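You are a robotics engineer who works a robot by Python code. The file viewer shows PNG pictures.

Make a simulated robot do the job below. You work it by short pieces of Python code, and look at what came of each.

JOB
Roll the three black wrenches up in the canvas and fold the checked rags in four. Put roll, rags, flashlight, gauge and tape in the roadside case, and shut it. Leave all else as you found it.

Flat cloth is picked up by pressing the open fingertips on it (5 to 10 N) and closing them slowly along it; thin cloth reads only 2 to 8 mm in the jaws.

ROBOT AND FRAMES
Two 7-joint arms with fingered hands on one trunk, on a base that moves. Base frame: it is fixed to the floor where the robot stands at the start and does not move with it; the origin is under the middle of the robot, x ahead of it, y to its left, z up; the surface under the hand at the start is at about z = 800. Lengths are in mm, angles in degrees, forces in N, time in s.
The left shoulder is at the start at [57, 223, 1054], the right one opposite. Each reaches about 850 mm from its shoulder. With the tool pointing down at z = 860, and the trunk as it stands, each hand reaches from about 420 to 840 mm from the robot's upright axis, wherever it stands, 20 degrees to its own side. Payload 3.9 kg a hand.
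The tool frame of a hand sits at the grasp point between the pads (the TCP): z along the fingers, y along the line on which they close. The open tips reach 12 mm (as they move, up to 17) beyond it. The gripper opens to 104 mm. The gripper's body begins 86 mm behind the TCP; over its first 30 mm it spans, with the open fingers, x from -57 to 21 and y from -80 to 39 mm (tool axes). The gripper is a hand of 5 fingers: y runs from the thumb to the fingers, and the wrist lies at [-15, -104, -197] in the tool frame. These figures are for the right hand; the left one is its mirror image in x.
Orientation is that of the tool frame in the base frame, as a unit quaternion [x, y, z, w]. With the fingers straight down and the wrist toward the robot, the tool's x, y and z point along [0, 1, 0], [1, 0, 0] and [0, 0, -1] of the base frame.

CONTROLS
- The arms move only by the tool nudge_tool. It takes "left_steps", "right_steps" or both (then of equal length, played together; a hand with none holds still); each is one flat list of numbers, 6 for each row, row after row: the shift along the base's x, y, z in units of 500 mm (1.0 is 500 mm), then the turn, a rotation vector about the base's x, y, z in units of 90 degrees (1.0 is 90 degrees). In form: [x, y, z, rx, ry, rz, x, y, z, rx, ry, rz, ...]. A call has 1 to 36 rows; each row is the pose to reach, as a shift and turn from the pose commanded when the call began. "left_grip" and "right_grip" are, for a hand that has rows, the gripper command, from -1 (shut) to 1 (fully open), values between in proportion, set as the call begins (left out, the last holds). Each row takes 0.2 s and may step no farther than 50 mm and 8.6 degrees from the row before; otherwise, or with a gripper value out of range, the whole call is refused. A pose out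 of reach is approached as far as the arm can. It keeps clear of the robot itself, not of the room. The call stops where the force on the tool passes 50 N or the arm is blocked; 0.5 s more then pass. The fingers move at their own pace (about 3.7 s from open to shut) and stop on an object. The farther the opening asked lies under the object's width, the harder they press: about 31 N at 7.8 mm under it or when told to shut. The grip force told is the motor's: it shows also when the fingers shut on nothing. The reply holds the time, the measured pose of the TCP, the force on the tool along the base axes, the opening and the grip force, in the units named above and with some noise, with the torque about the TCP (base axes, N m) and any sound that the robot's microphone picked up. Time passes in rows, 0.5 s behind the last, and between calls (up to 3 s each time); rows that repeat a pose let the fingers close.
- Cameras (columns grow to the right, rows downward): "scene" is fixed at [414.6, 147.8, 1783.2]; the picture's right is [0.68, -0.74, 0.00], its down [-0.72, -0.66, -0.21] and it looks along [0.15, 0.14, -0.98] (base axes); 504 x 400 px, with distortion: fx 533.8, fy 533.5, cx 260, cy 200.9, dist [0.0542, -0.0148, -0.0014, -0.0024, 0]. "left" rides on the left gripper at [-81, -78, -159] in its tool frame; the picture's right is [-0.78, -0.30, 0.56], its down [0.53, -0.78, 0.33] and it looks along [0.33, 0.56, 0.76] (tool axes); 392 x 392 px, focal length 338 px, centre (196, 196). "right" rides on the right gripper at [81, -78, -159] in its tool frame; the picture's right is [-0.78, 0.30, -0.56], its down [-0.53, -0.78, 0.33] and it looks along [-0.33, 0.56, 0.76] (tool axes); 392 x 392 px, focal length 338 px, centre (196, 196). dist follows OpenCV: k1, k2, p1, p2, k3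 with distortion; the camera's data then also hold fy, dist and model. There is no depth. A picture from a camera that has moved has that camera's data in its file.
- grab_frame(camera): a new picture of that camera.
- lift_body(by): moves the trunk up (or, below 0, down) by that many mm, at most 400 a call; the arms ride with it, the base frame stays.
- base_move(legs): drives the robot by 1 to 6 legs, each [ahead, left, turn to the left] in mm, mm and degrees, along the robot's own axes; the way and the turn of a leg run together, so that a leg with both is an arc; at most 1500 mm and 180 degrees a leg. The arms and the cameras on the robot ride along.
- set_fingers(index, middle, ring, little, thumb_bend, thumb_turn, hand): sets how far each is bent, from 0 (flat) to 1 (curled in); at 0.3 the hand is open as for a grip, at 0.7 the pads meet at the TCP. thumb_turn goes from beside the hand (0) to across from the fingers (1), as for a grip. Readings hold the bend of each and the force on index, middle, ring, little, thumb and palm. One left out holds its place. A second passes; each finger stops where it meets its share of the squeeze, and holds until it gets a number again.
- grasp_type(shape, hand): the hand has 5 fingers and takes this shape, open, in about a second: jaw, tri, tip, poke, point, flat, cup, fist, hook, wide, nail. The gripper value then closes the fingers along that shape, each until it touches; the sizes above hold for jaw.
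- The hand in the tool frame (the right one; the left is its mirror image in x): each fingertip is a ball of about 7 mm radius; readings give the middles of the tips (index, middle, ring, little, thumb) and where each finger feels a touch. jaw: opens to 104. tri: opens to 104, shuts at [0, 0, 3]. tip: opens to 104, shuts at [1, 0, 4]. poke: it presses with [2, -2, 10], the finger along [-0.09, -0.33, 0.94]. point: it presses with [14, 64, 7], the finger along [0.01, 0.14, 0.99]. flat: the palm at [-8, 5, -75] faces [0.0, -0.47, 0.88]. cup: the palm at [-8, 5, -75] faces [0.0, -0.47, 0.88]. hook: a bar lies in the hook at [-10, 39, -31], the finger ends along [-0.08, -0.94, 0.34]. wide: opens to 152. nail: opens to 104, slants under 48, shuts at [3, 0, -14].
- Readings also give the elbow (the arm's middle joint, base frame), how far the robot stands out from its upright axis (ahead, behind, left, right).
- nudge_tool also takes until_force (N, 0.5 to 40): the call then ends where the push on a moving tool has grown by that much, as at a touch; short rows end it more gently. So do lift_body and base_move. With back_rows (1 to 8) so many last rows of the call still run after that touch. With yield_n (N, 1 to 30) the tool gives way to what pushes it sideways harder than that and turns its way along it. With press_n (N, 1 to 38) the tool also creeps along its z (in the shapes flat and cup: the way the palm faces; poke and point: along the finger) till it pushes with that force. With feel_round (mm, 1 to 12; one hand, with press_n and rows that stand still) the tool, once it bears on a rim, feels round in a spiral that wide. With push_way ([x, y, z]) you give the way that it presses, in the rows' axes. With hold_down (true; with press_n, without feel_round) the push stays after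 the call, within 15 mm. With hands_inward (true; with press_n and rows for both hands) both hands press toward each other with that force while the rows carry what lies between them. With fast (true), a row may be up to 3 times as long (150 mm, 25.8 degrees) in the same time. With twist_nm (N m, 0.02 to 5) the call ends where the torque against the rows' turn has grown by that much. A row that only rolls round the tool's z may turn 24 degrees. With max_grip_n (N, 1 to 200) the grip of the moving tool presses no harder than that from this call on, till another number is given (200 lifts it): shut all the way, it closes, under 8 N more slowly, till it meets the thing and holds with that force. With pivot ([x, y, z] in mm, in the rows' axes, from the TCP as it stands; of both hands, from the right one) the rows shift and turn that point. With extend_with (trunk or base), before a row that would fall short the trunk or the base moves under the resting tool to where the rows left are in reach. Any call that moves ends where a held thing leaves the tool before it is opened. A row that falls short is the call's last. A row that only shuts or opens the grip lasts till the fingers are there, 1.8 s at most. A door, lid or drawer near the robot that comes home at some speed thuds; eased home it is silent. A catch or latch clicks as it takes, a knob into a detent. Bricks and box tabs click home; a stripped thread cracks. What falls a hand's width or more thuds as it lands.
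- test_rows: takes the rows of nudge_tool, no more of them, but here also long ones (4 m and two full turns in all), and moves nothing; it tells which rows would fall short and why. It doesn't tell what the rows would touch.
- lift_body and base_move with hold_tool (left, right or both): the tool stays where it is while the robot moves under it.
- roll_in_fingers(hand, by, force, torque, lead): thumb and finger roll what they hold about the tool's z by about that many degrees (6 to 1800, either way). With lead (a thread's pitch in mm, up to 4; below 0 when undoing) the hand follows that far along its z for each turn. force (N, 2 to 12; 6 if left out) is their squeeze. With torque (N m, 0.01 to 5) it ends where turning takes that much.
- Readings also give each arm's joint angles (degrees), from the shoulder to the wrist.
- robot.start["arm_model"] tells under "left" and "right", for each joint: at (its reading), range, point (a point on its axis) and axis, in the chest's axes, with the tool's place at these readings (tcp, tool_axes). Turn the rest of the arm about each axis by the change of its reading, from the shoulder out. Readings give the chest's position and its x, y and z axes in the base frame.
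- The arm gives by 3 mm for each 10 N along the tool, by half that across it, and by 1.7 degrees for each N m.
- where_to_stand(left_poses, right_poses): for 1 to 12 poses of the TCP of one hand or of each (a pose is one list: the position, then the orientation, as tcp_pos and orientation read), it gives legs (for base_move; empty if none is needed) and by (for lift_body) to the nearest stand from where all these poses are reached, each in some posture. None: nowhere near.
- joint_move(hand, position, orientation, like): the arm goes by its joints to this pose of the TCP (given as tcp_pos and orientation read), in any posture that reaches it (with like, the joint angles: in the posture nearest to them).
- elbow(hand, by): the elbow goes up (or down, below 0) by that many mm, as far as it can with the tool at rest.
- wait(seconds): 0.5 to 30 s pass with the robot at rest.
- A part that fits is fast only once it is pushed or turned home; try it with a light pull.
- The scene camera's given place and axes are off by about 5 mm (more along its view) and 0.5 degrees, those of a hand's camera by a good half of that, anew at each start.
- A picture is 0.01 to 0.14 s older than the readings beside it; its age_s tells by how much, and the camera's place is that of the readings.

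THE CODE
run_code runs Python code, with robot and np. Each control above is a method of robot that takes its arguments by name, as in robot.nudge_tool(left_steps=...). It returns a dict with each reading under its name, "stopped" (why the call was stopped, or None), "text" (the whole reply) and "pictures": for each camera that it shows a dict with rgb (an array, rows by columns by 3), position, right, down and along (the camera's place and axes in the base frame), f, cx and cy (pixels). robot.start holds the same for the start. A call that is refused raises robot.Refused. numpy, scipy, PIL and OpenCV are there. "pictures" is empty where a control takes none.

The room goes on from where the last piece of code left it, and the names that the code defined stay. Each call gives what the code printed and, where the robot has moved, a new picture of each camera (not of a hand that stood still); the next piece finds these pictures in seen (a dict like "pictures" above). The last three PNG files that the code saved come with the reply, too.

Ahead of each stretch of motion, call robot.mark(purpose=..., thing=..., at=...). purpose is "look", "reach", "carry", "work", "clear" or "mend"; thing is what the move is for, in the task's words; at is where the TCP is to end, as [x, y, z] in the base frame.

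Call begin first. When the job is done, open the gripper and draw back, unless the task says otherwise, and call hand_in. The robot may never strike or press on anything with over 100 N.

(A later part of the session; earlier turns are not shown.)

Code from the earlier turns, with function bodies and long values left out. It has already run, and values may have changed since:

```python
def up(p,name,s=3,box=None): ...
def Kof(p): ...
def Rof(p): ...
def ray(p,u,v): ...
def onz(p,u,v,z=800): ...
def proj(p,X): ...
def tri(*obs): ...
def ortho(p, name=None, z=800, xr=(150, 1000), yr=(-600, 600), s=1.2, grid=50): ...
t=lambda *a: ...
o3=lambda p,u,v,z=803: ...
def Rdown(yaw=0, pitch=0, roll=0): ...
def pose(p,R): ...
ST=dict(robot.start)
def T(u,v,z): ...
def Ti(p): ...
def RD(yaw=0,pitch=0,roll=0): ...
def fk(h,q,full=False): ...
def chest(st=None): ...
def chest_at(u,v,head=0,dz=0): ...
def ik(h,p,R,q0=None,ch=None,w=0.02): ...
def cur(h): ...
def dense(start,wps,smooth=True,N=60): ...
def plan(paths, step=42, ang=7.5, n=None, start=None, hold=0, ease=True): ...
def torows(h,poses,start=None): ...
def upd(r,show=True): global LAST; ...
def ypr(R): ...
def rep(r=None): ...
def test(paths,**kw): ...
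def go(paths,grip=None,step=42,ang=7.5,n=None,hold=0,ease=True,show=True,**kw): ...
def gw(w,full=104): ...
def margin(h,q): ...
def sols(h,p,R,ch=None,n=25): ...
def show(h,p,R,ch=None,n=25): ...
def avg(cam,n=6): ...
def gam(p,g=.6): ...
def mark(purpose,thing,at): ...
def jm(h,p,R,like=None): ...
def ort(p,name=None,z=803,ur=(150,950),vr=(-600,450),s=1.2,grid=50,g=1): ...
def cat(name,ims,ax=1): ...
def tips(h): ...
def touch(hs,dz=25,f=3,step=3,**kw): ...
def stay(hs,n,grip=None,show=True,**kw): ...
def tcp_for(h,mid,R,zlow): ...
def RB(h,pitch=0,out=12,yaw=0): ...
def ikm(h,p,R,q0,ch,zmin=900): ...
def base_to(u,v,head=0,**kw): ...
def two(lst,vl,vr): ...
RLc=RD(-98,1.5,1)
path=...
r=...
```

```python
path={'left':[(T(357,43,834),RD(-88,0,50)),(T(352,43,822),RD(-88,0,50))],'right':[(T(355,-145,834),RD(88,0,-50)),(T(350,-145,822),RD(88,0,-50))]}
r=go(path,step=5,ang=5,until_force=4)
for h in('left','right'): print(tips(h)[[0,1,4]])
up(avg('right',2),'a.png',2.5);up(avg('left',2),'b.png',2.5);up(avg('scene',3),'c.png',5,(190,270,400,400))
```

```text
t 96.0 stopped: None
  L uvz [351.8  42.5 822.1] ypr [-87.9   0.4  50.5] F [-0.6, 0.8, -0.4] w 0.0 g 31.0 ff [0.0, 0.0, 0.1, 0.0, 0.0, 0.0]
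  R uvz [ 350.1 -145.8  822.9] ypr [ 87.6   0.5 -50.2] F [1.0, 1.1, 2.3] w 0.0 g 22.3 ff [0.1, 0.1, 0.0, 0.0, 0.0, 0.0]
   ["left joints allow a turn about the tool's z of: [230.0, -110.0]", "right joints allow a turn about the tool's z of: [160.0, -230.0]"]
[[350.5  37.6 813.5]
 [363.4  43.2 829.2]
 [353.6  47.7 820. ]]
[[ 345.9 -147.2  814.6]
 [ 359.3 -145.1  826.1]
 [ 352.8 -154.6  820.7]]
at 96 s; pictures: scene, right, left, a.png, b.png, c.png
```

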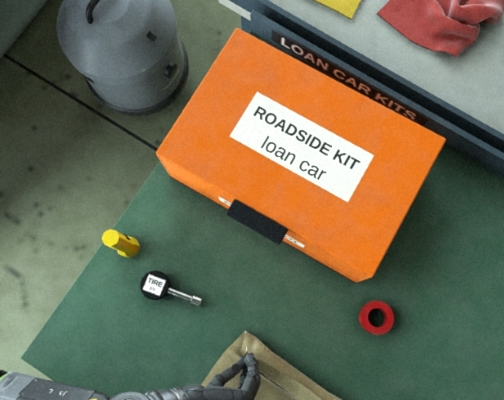

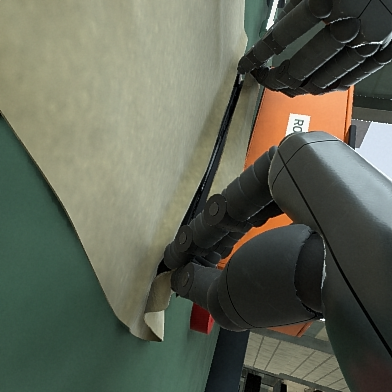

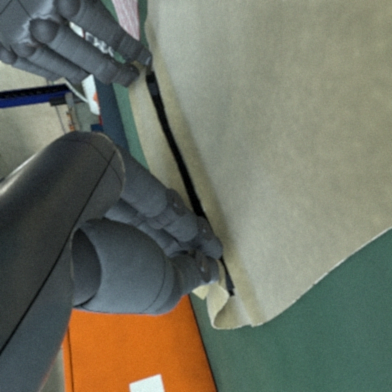

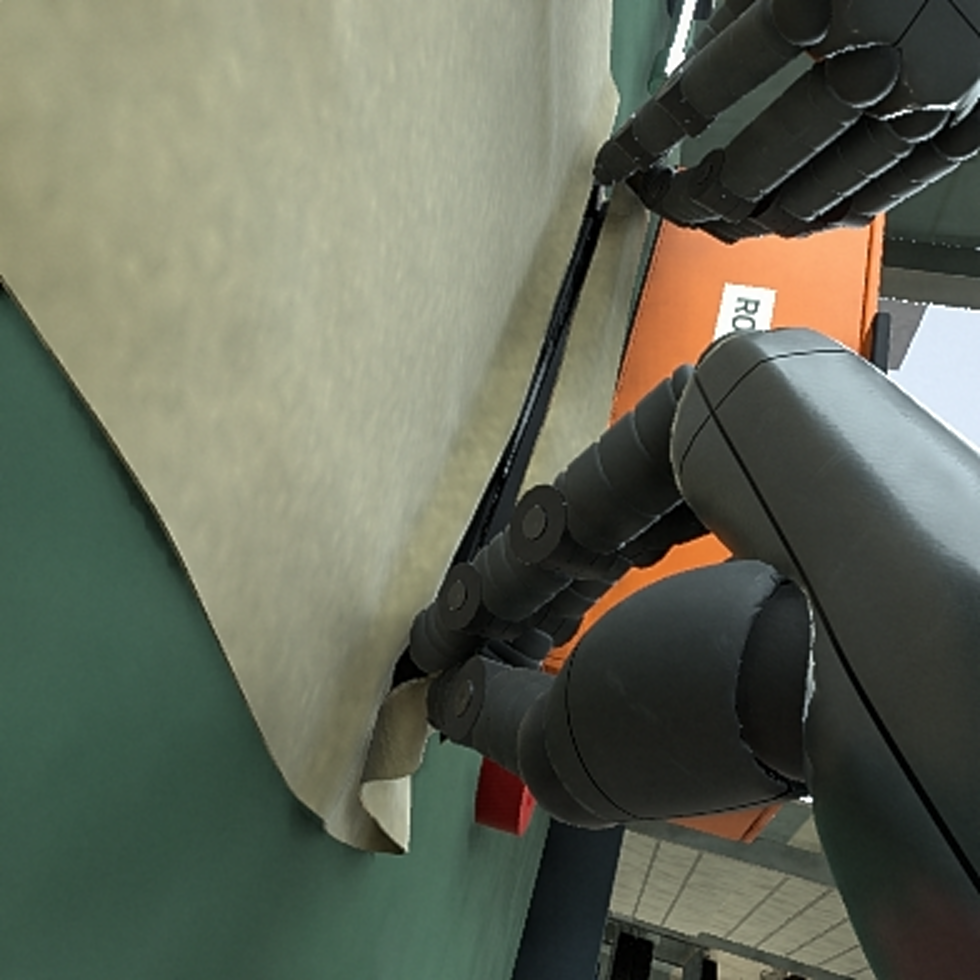

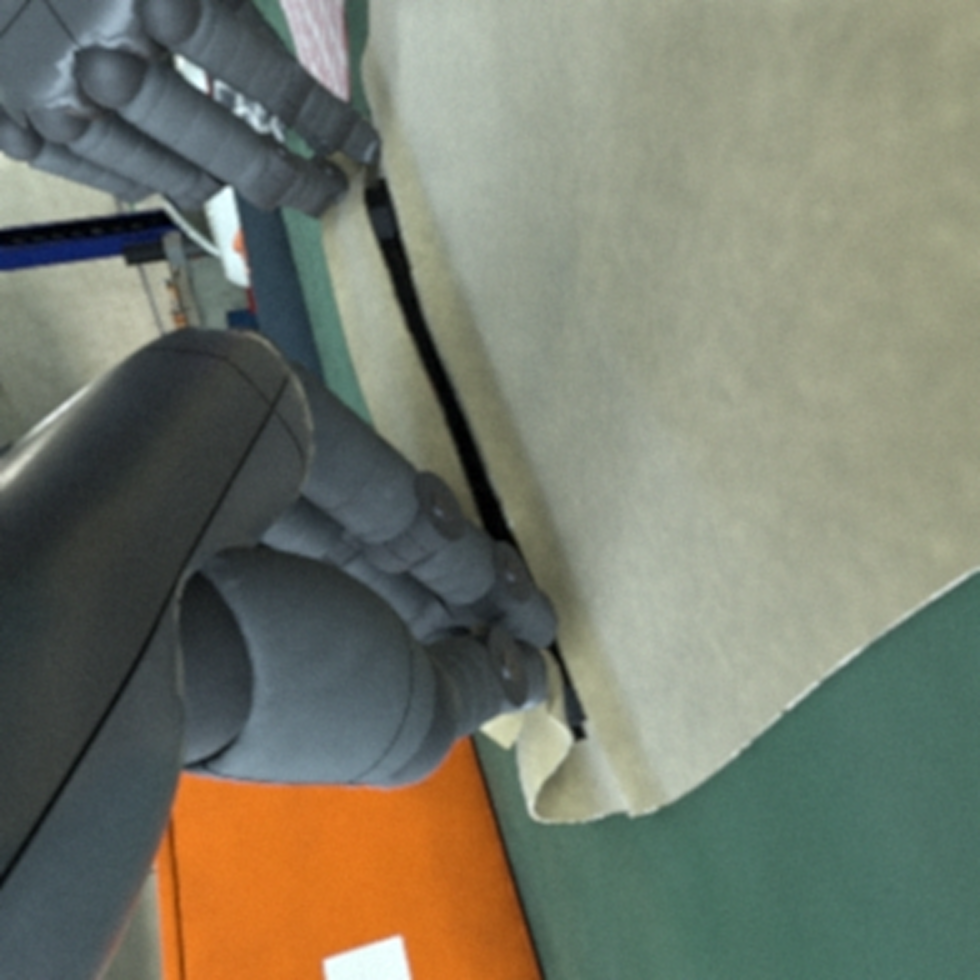

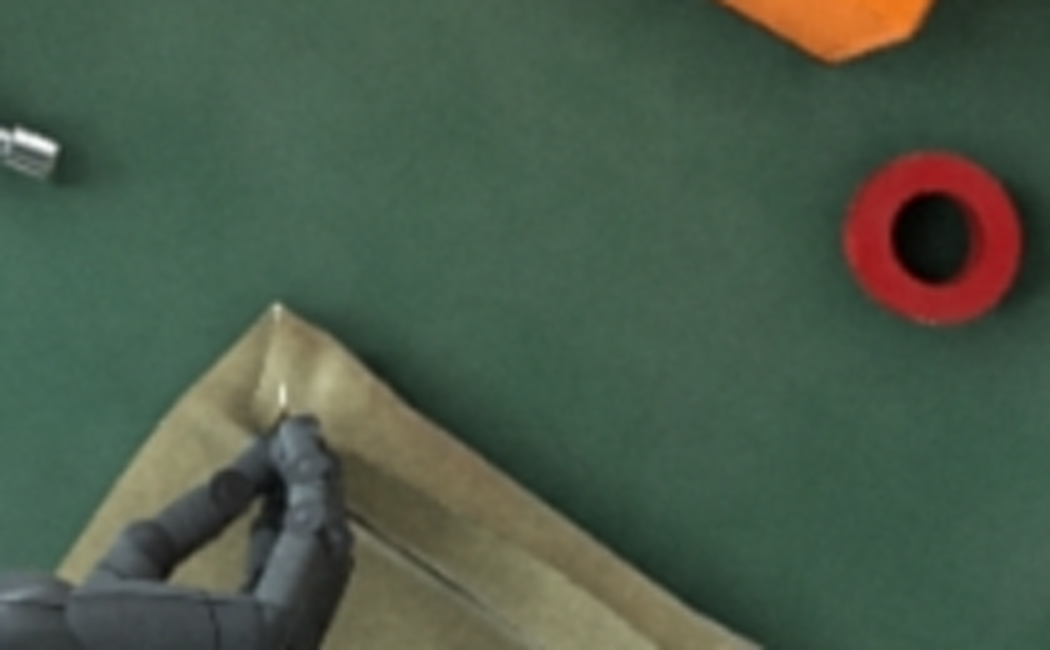

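```python
mark('clear','canvas flap',T(350,-150,900))
r=stay(['left','right'],3,gw(26),show=False)
path={'left':[(T(345,46,845),RD(-88,0,46)),(T(345,50,890),RD(-55,0,15)),(T(350,50,905),RB('left',0,12))],
      'right':[(T(343,-148,845),RD(88,0,-46)),(T(345,-150,890),RD(55,0,-15)),(T(350,-150,905),RB('right',0,12))]}
r=test(path,step=25)
if 'every row' in r['text']:
    r=go(path,step=25)
    R18=avg('right',2);L18=avg('left',3);S18=avg('scene',3)
    up(R18,'a.png',2.5);up(L18,'b.png',2.5)
    cat('c.png',[ort(p,z=z,ur=(310,440),vr=(-210,110),s=3,grid=20,g=.8) for p,z in ((S18,820),(L18,820),(R18,820))],0)
```

```text
17 rows: every row is in reach
left fingertips at the last pose, as now bent (base frame): [[356.0, 108.0, 902.0], [353.0, 124.0, 899.0], [350.0, 140.0, 898.0], [350.0, 159.0, 908.0], [314.0, 106.0, 902.0]]
right fingertips at the last pose, as now bent (base frame): [[387.0, -73.0, 903.0], [391.0, -90.0, 900.0], [371.0, -122.0, 956.0], [372.0, -134.0, 960.0], [356.0, -86.0, 903.0]]
t 101.8 stopped: None
  L uvz [349.6  50.  904.8] ypr [ -0.   -0.  -12.3] F [-0.7, 0.1, 0.1] w 28.3 g 0.2 ff [0.1, 0.0, 0.0, 0.1, 0.0, 0.0]
  R uvz [ 349.9 -150.1  905.4] ypr [ 0.1  0.1 11.7] F [-0.1, -0.1, -0.1] w 25.6 g 0.1 ff [0.0, 0.0, 0.1, 0.0, 0.1, 0.0]
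   ["left joints allow a turn about the tool's z of: [220.0, -140.0]", "right joints allow a turn about the tool's z of: [140.0, -220.0]"]
at 102 s; pictures: scene, right, left, a.png, b.png, c.png
```

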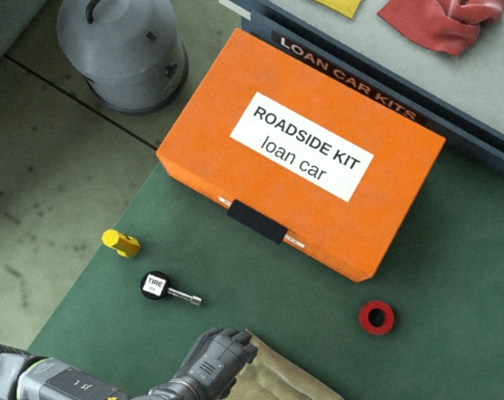

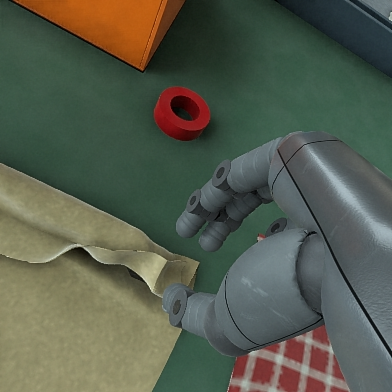

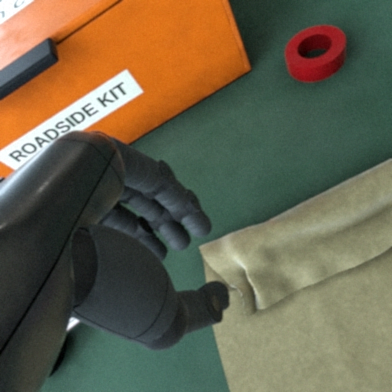

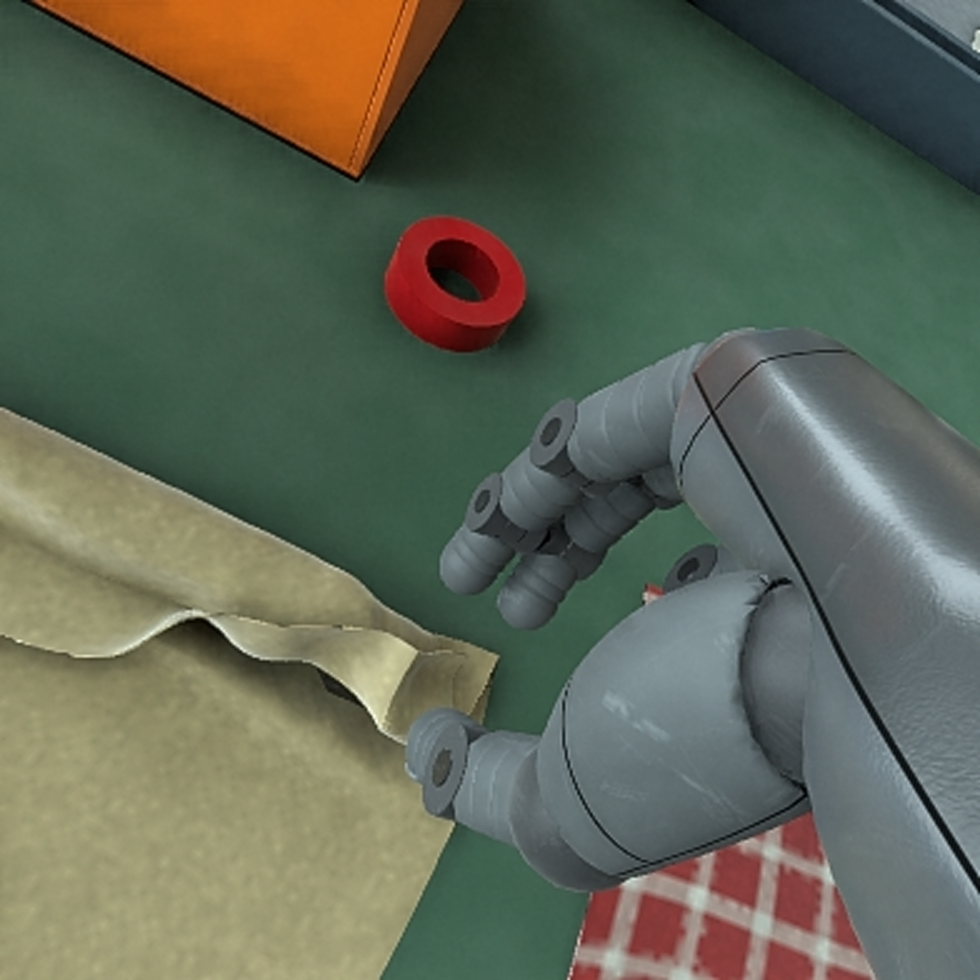

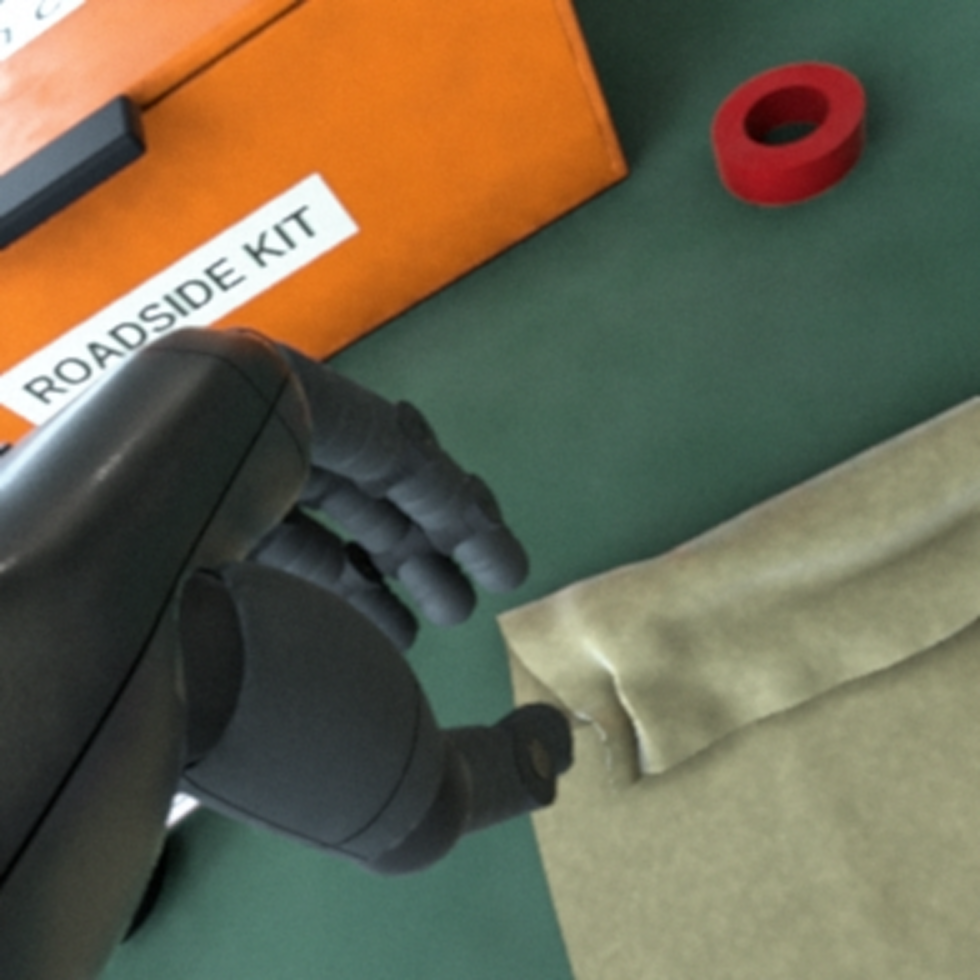

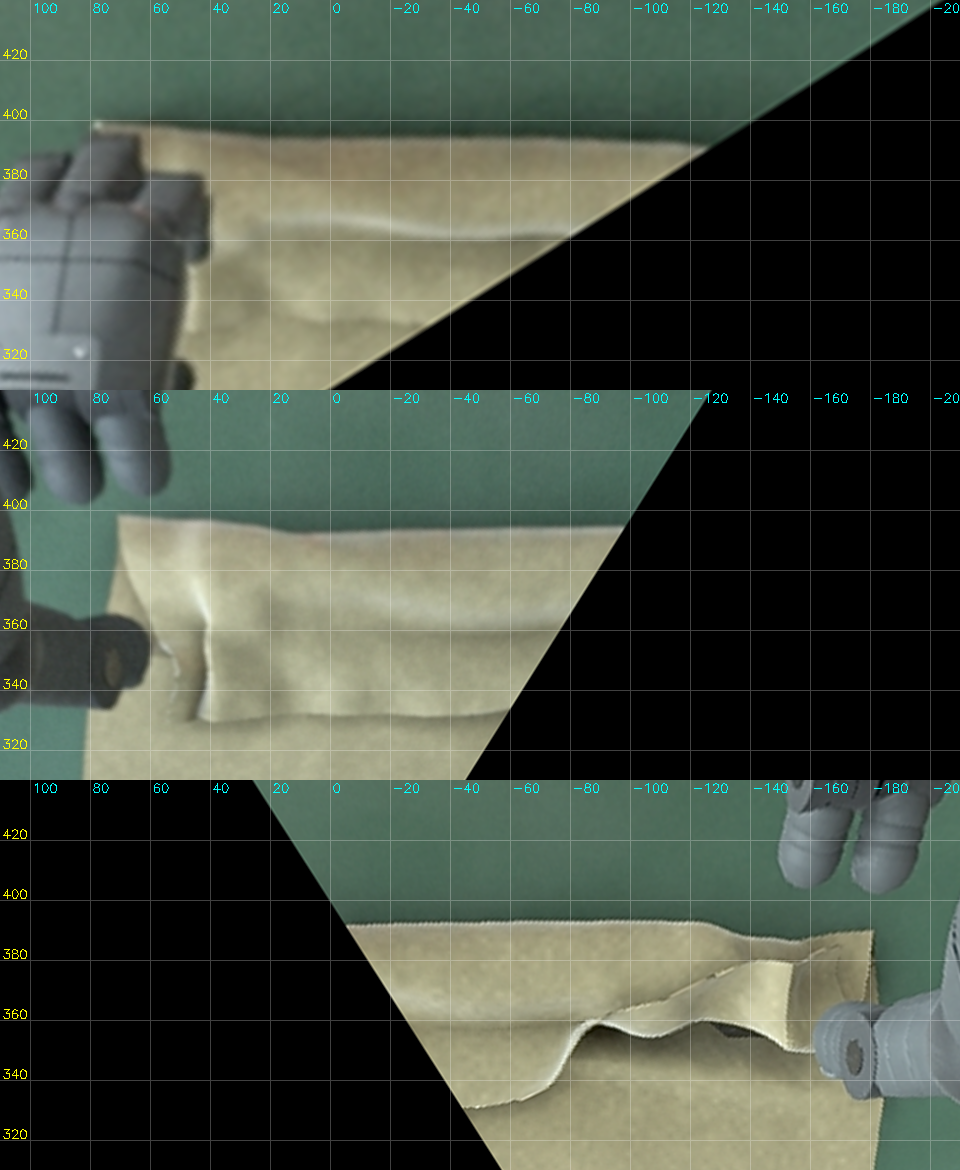

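```python
VC=-50
def both(lst,d=62,out=12):
    return {'left':[(T(u,VC+d,z),RB('left',pt,out)) for u,z,pt in lst],'right':[(T(u,VC-d,z),RB('right',pt,out)) for u,z,pt in lst]}
for d,out in ((62,12),(70,12),(62,16),(55,16),(50,20),(78,12)):
    print(d,out)
    pl=plan(both([(378,816,-30),(372,825,10),(360,830,55)],d,out))
    r=robot.test_rows(**{h+'_steps':torows(h,pl[h]) for h in pl});print(len(pl['left']),[l for l in r['text'].split('\n') if 'fingertips' not in l])
```

```text
62 12
17 ['every row is in reach']
70 12
17 ['every row is in reach']
62 16
17 ['every row is in reach']
55 16
17 ['every row is in reach']
50 20
17 ['every row is in reach']
78 12
17 ['every row is in reach']
at 102 s; pictures: scene
```

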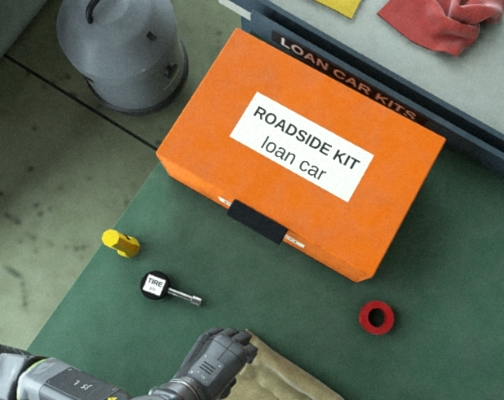

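```python
mark('reach','canvas bundle',T(376,-112,815))
r=upd(robot.grasp_type(shape='jaw',hand='right'),False)
O=15
path={'left':[(T(372,28,875),RB('left',0,O)),(T(376,18,850),RB('left',0,O)),(T(376,14,835),RB('left',0,O)),(T(376,12,830),RB('left',0,O))],
      'right':[(T(415,-135,870),RB('right',0,O)),(T(428,-126,833),RB('right',0,O)),(T(400,-121,832),RB('right',0,O)),(T(375,-114,830),RB('right',0,O))]}
r=go(path,grip={'left':gw(54),'right':gw(54)},step=11)
for h in('left','right'): print(tips(h))
up(avg('right',2),'a.png',2.5);up(avg('left',2),'b.png',2.5)
```

```text
t 107.2 stopped: None
  L uvz [376.2  11.4 830.3] ypr [ -0.2  -0.1 -14.6] F [-0.5, 0.0, -0.3] w 53.1 g 0.1 ff [0.1, 0.0, 0.0, 0.0, 0.0, 0.0]
  R uvz [ 375.4 -113.8  829.9] ypr [-0.2 -0.3 15.2] F [0.1, -0.3, -0.2] w 54.0 g 0.0 ff [0.0, 0.1, 0.0, 0.0, 0.1, 0.0]
   ["left joints allow a turn about the tool's z of: [210.0, -120.0]", "right joints allow a turn about the tool's z of: [110.0, -210.0]"]
[[410.2   4.6 827.8]
 [410.5  21.  824. ]
 [410.6  37.4 823.8]
 [412.3  55.3 830.5]
 [342.1  10.8 826.9]]
[[ 409.6 -106.9  827.7]
 [ 409.3 -122.9  823.2]
 [ 410.7 -140.4  822.6]
 [ 411.4 -158.5  830.9]
 [ 340.2 -112.3  827.3]]
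at 107 s; pictures: scene, right, left, a.png, b.png
```

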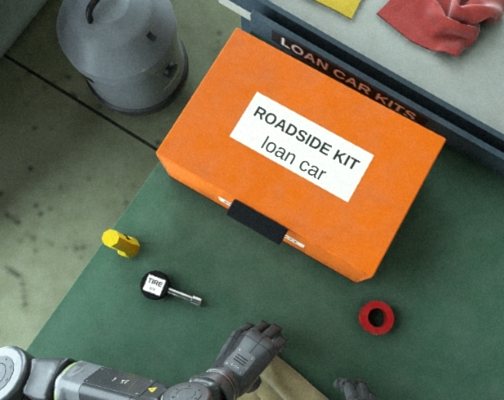

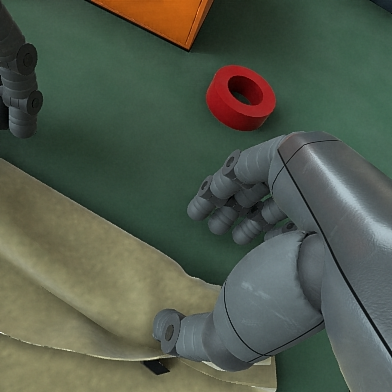

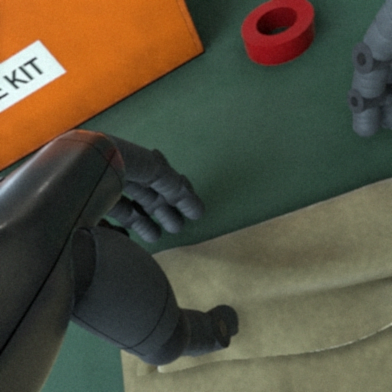

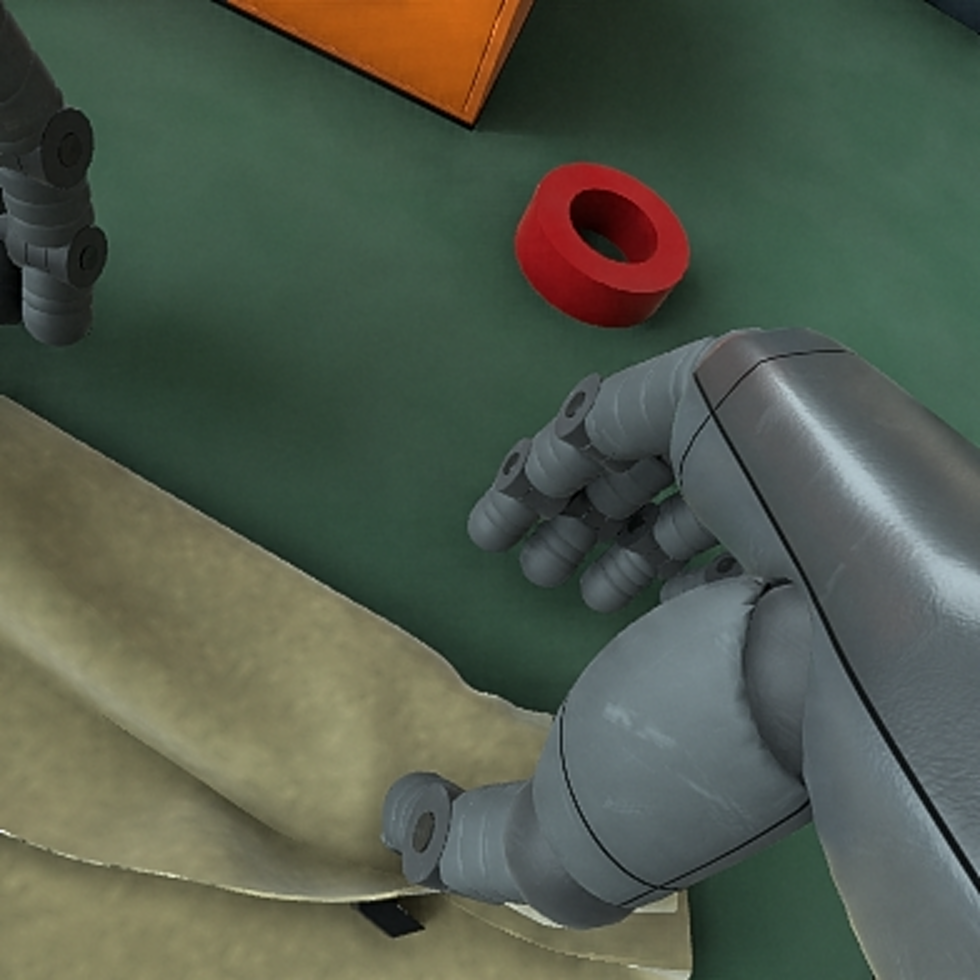

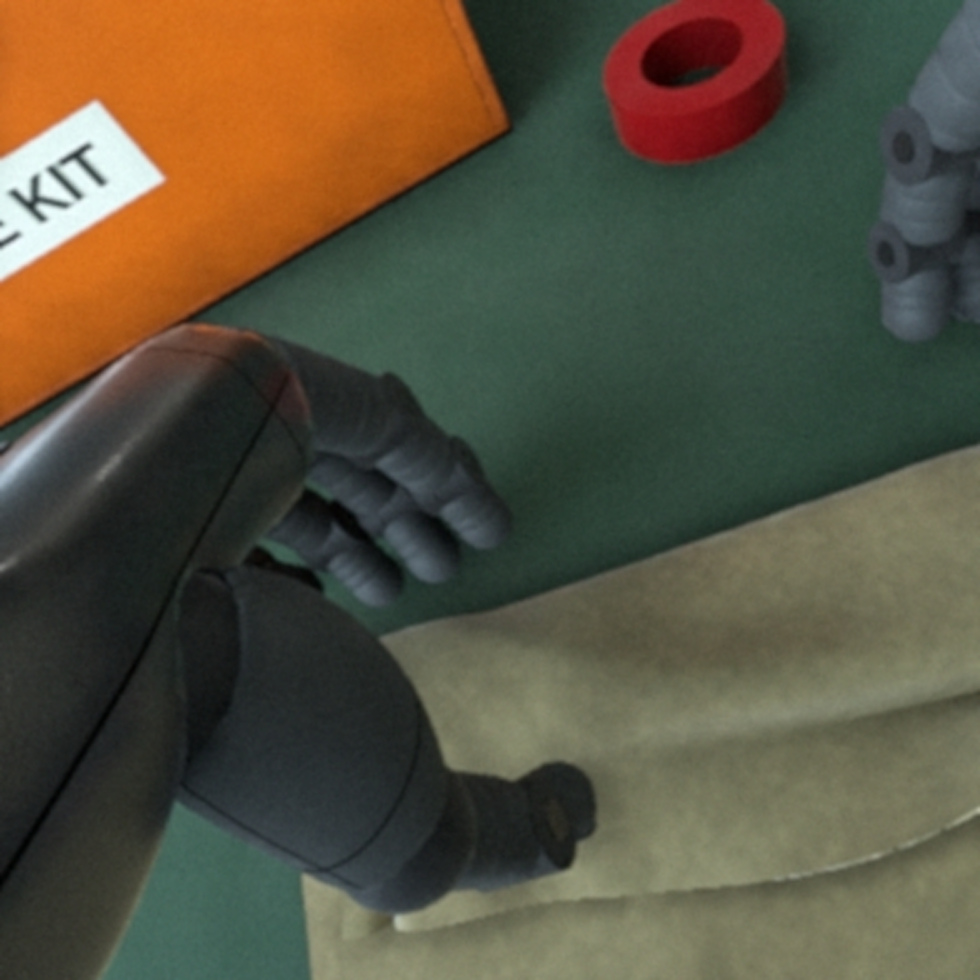

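```python
R19=avg('right',2);L19=avg('left',3);S19=avg('scene',3)
cat('c.png',[ort(p,z=z,ur=(290,430),vr=(-210,110),s=3,grid=20,g=.8) for p,z in ((S19,815),(L19,815),(R19,815))],0)
for z in (803,808,814,820): print(z,Ti(onz(R19,422/2.5,927/2.5,z)),Ti(onz(R19,358/2.5,908/2.5,z)))
print(Ti(R19['position']))
```

```text
803 [ 322.  -128.2  803. ] [ 320.7 -113.4  803. ]
808 [ 321.4 -127.   808. ] [ 320.2 -112.5  808. ]
814 [ 320.7 -125.5  814. ] [ 319.5 -111.5  814. ]
820 [ 320. -124.  820.] [ 318.9 -110.4  820. ]
[ 298.4  -77.6 1004.8]
at 107 s; pictures: c.png
```

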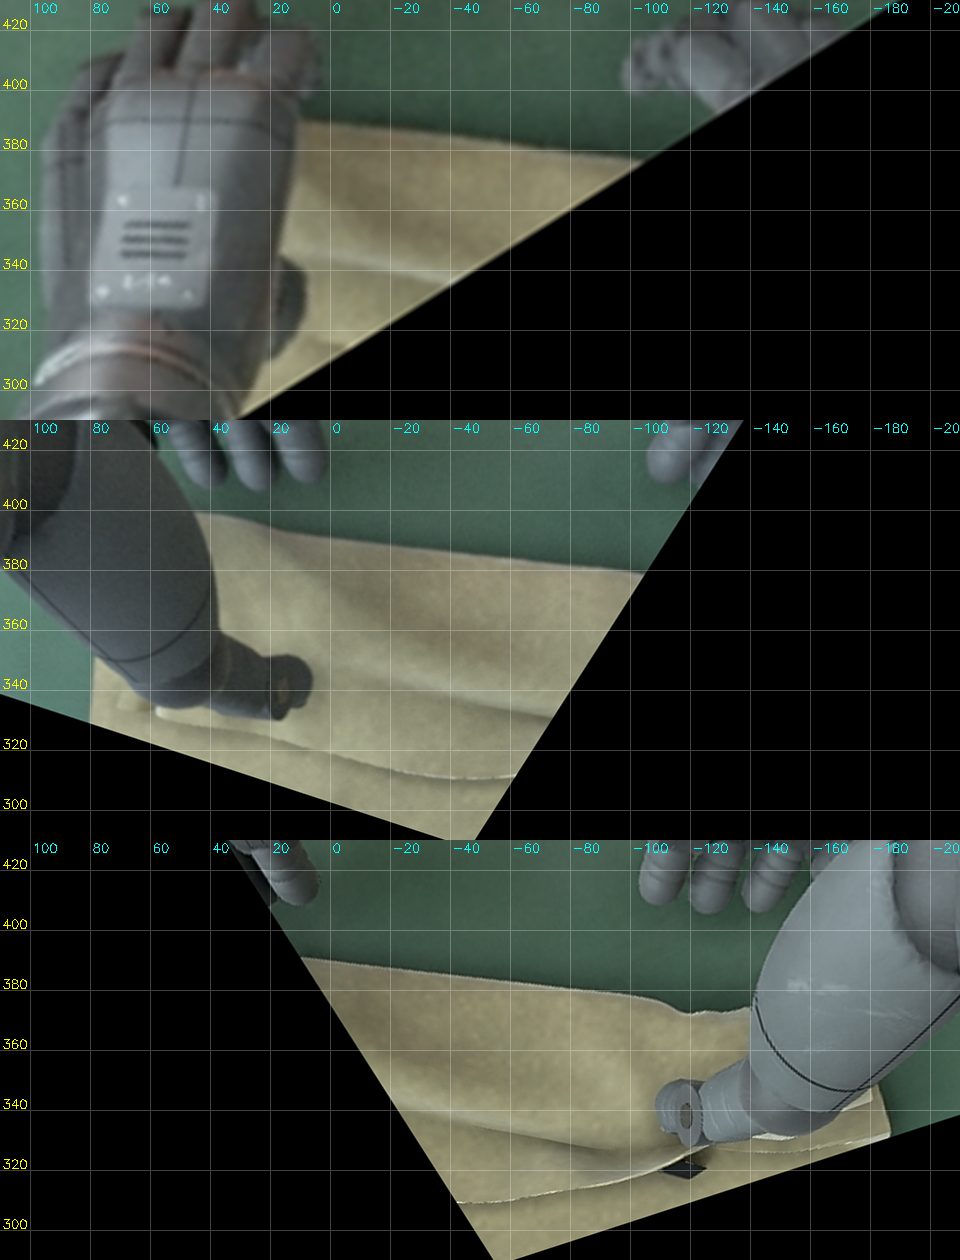

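```python
mark('mend','canvas bundle: gather the wrenches',T(357,-58,813))
Rg=RD(-7,0,0)
path={'left':[(T(374,20,860),RB('left',0,O)),(T(345,130,880),RD(-45,0,0)),(T(340,145,880),RD(-55,0,0))],
      'right':[(T(372,-112,852),RB('right',0,12)),(T(358,-62,850),Rg),(T(357,-58,824),Rg)]}
r=go(path,grip={'right':gw(64)},step=18)
print(tips('right'))
R20=avg('right',2);L20=avg('left',3)
up(R20,'a.png',2.5);up(L20,'b.png',2.5)
cat('c.png',[ort(p,z=z,ur=(290,430),vr=(-210,110),s=3,grid=20,g=.8) for p,z in ((L20,812),(R20,812))],0)
```

```text
t 110.8 stopped: None
  L uvz [339.8 144.4 879.6] ypr [-54.8   0.3  -0.5] F [-0.4, -0.3, -0.5] w 53.1 g 0.0 ff [0.1, 0.0, 0.0, 0.1, 0.0, 0.0]
  R uvz [356.7 -58.2 823.5] ypr [-6.9  0.3  0.2] F [0.0, -0.2, 0.0] w 62.8 g 0.0 ff [0.0, 0.0, 0.0, 0.0, 0.1, 0.1]
   ["left joints allow a turn about the tool's z of: [160.0, -170.0]", "right joints allow a turn about the tool's z of: [100.0, -230.0]"]
[[ 396.4  -57.3  819.5]
 [ 393.9  -74.3  819.2]
 [ 392.1  -91.3  824.2]
 [ 393.3 -106.   836.1]
 [ 317.7  -53.1  820. ]]
at 111 s; pictures: scene, right, left, a.png, b.png, c.png
```

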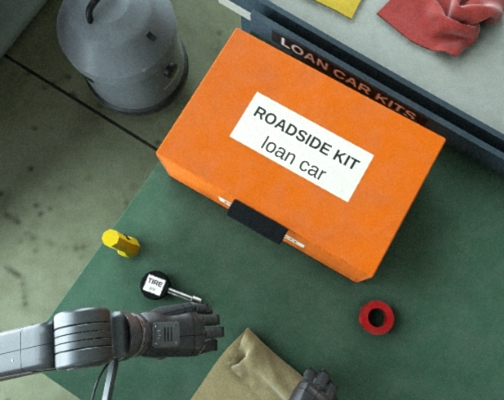

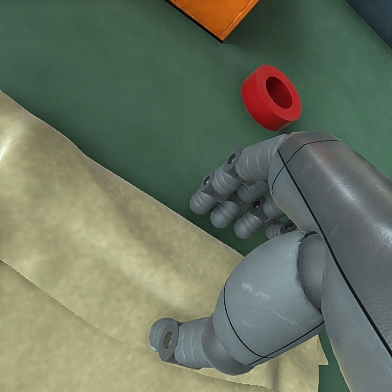

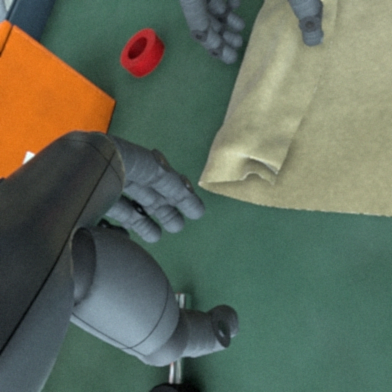

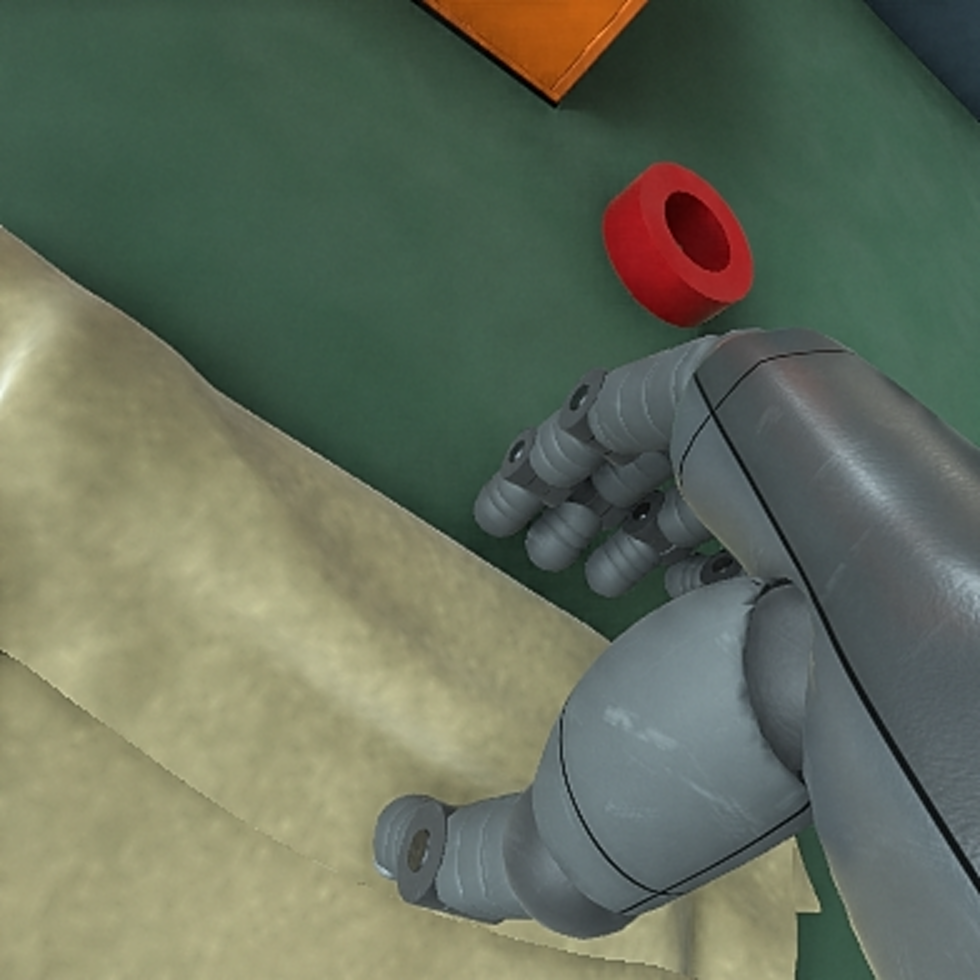

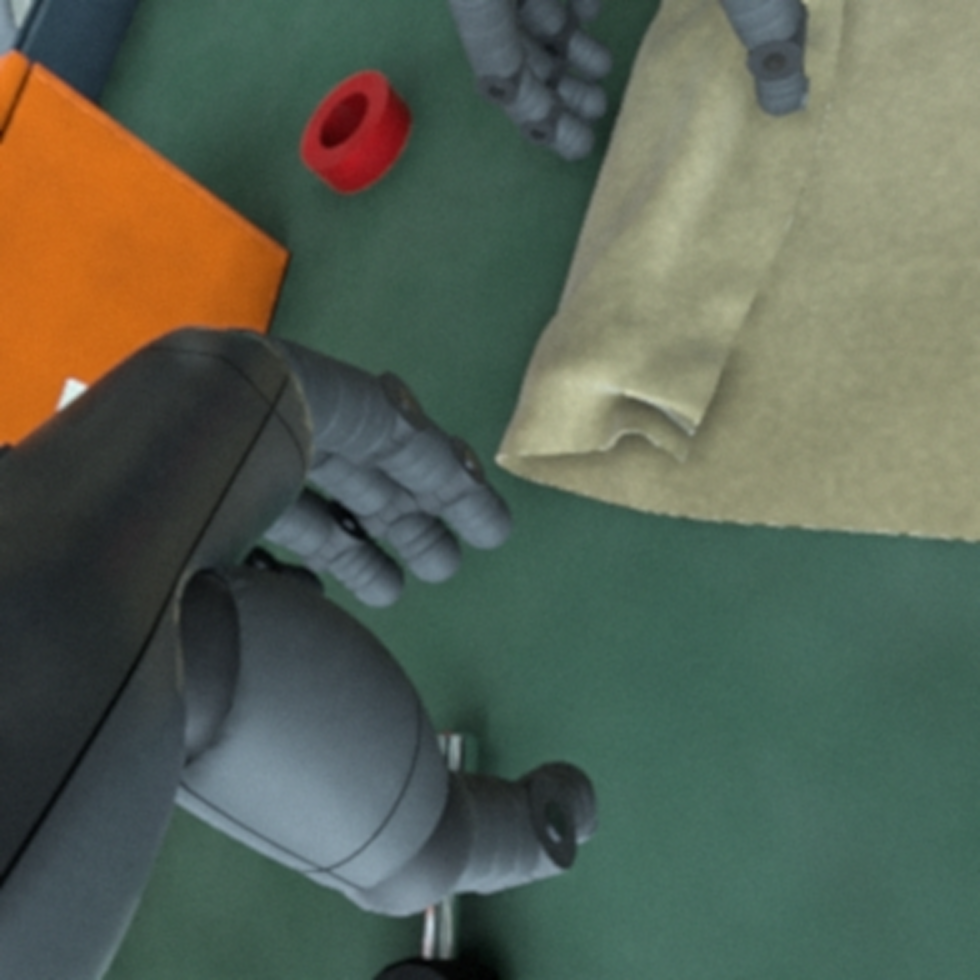

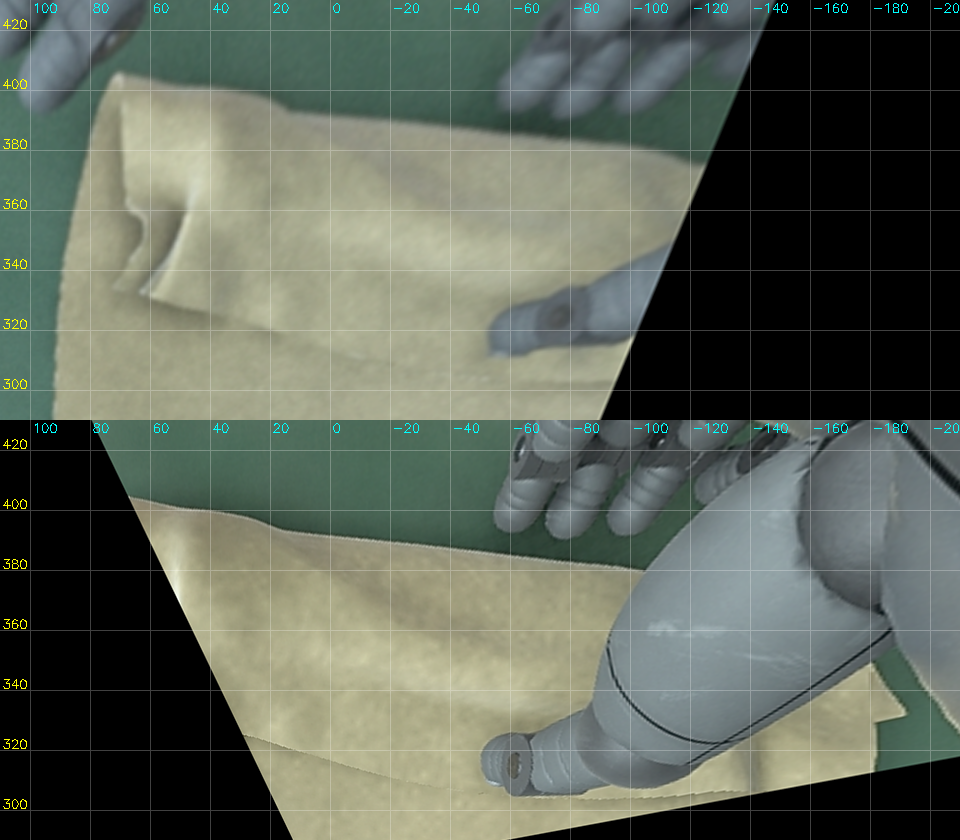

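```python
Rg=RD(-7,-1.5,0)
r=go({'right':[(T(359,-58,813.3),Rg)]},step=5,show=False)
r=stay('right',6,-1,max_grip_n=20)
print(tips('right'))
R21=avg('right',2);L21=avg('left',3)
up(R21,'a.png',2.5);up(L21,'b.png',4,(150,0,392,240))
```

```text
t 115.8 stopped: None
  L uvz [339.7 144.7 879.3] ypr [-54.8   0.2  -0.6] F [-0.6, -0.1, -0.3] w 53.1 g 0.1 ff [0.0, 0.0, 0.0, 0.0, 0.0, 0.0]
  R uvz [359.8 -57.2 815.6] ypr [-7.  -1.3 -0.1] F [1.3, 1.0, 4.6] w 2.1 g 19.8 ff [6.1, 0.5, 0.3, 0.0, 6.0, 0.1]
   ["right joints allow a turn about the tool's z of: [110.0, -220.0]"]
[[ 367.6  -52.   809.2]
 [ 365.   -71.1  810. ]
 [ 361.4  -86.2  814.2]
 [ 356.5 -100.1  827.8]
 [ 334.5  -51.1  812.6]]
at 116 s; pictures: scene, right, a.png, b.png
```

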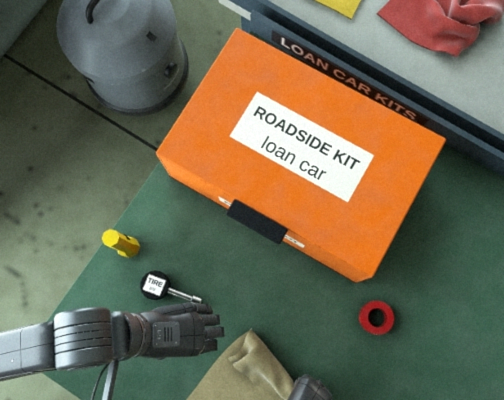

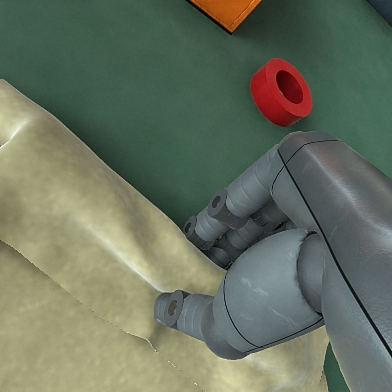

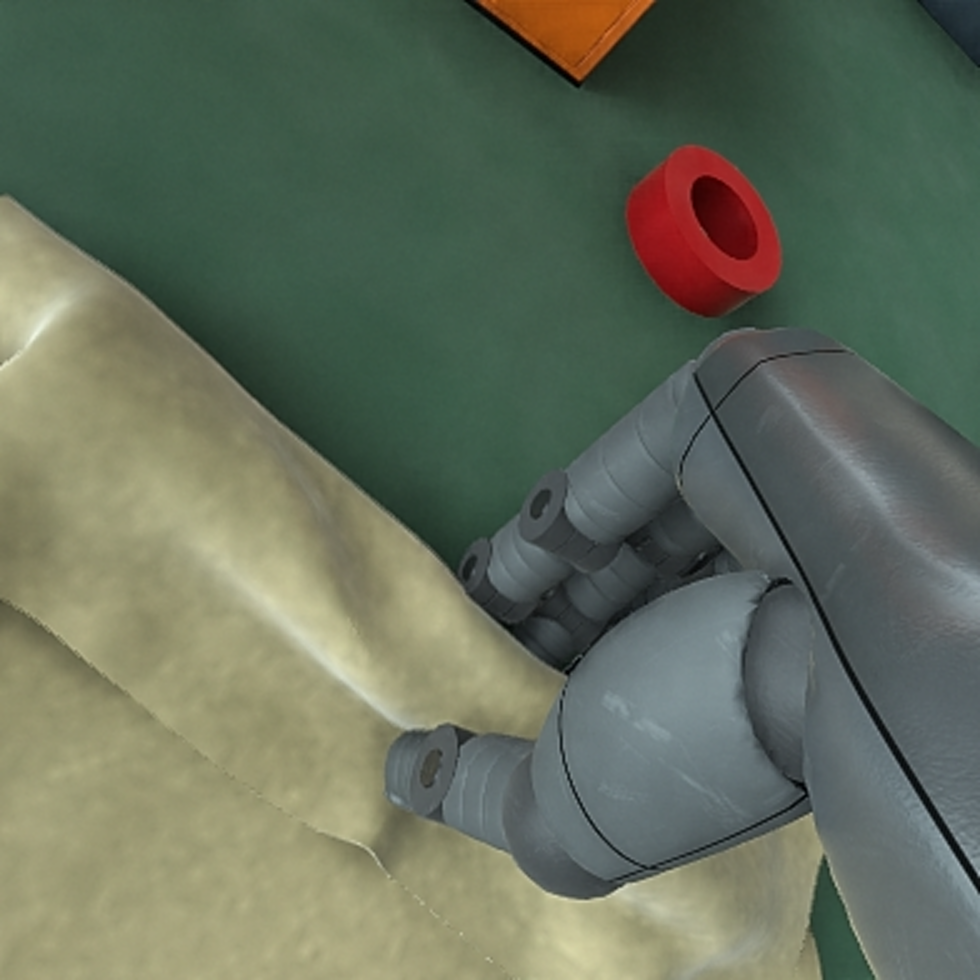

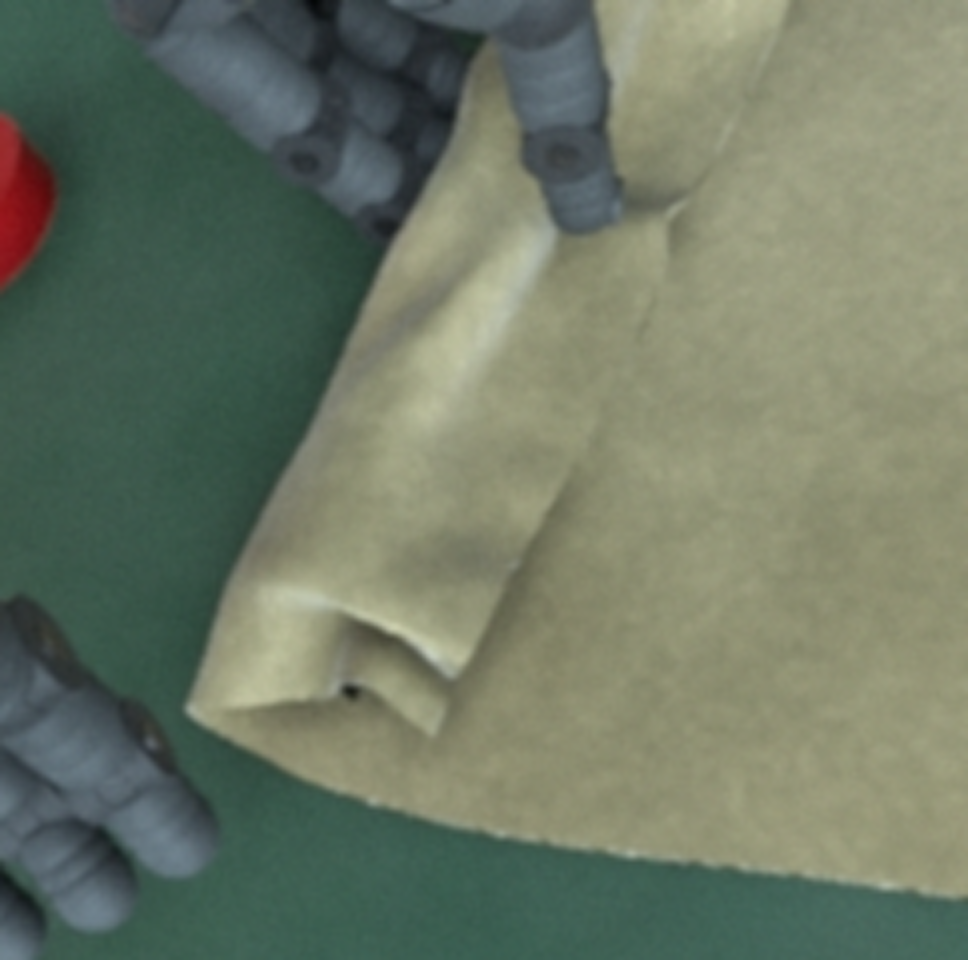

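```python
S21=avg('scene',3)
cat('c.png',[ort(p,z=z,ur=(200,430),vr=(-210,130),s=2.2,grid=20,g=.8) for p,z in ((S21,808),(L21,808))],1)
ort(R21,'a.png',z=812,ur=(270,430),vr=(-210,110),s=3,grid=20,g=.8)
print(ST['right_fingertips'],ST['right_bend'],LAST['text'])
```

```text
[[6.2, 7.3, 6.2], [-13.1, 7.0, 5.5], [-28.5, 5.2, 1.3], [-43.0, 1.7, -12.1], [3.0, -25.7, 3.6]] [0.64, 0.68, 0.7, 0.72, 0.57, 0.99] time: 115.8
left_tcp_pos: [308.4, 203.1, 879.3]
left_orientation: [0.922, 0.387, -0.004, 0.004]
left_ft_force: [-0.6, -0.1, -0.3]
left_mean force: [-0.49, 0.02, -0.32]
left_wrist_torque: [-0.01, -0.1, 0.04]
left_width: 53.1
left_gripper_force: 0.1
left_shape: jaw
left_bend: [0.5, 0.5, 0.49, 0.49, 0.5, 1.0]
left_finger forces: [0.0, 0.0, 0.0, 0.0, 0.0, 0.0]
left_fingertips: [[-5.8, 34.0, 4.1], [11.0, 34.3, 3.6], [26.9, 34.3, -0.3], [42.6, 35.9, -11.3], [0.1, -34.1, 3.5]]
left_joint angles: [69.5, 53.9, -46.1, 109.0, 84.6, -76.1, -7.8]
left_elbow: [5.0, 436.0, 963.0]
right_tcp_pos: [364.2, 8.0, 815.6]
right_orientation: [0.686, 0.727, -0.009, -0.007]
right_ft_force: [1.3, 1.0, 4.6]
right_mean force: [0.57, -0.02, 1.29]
right_wrist_torque: [0.0, 0.0, 0.02]
right_width: 2.1
right_gripper_force: 19.8
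right_shape: jaw
right_bend: [0.64, 0.68, 0.7, 0.72, 0.57, 0.99]
right_finger forces: [6.1, 0.5, 0.3, 0.0, 6.0, 0.1]
right_fingertips: [[6.2, 7.3, 6.2], [-13.1, 7.0, 5.5], [-28.5, 5.2, 1.3], [-43.0, 1.7, -12.1], [3.0, -25.7, 3.6]]
right_touch: [[6.7, 3.2, 4.9], [-13.4, 1.0, 6.2], -, -, [1.9, -20.8, 3.9]]
right_joint angles: [92.4, 18.7, -88.7, 104.1, 47.5, -91.8, 91.3]
right_elbow: [272.0, -317.0, 1015.0]
right joints allow a turn about the tool's z of: [110.0, -220.0]
trunk travel left (down, up): [-178.0, 214.0]
robot x, y, heading: [-148.6, -78.5, 10.2]
stands out: [570.0, 420.0, 560.0, 360.0]
chest position: [-128.8, -73.6, 1059.1]
chest axes: [[0.9707, 0.1745, -0.1652], [-0.1771, 0.9842, -0.0014], [0.1623, 0.0306, 0.9863]]
at 116 s; pictures: c.png, a.png
```

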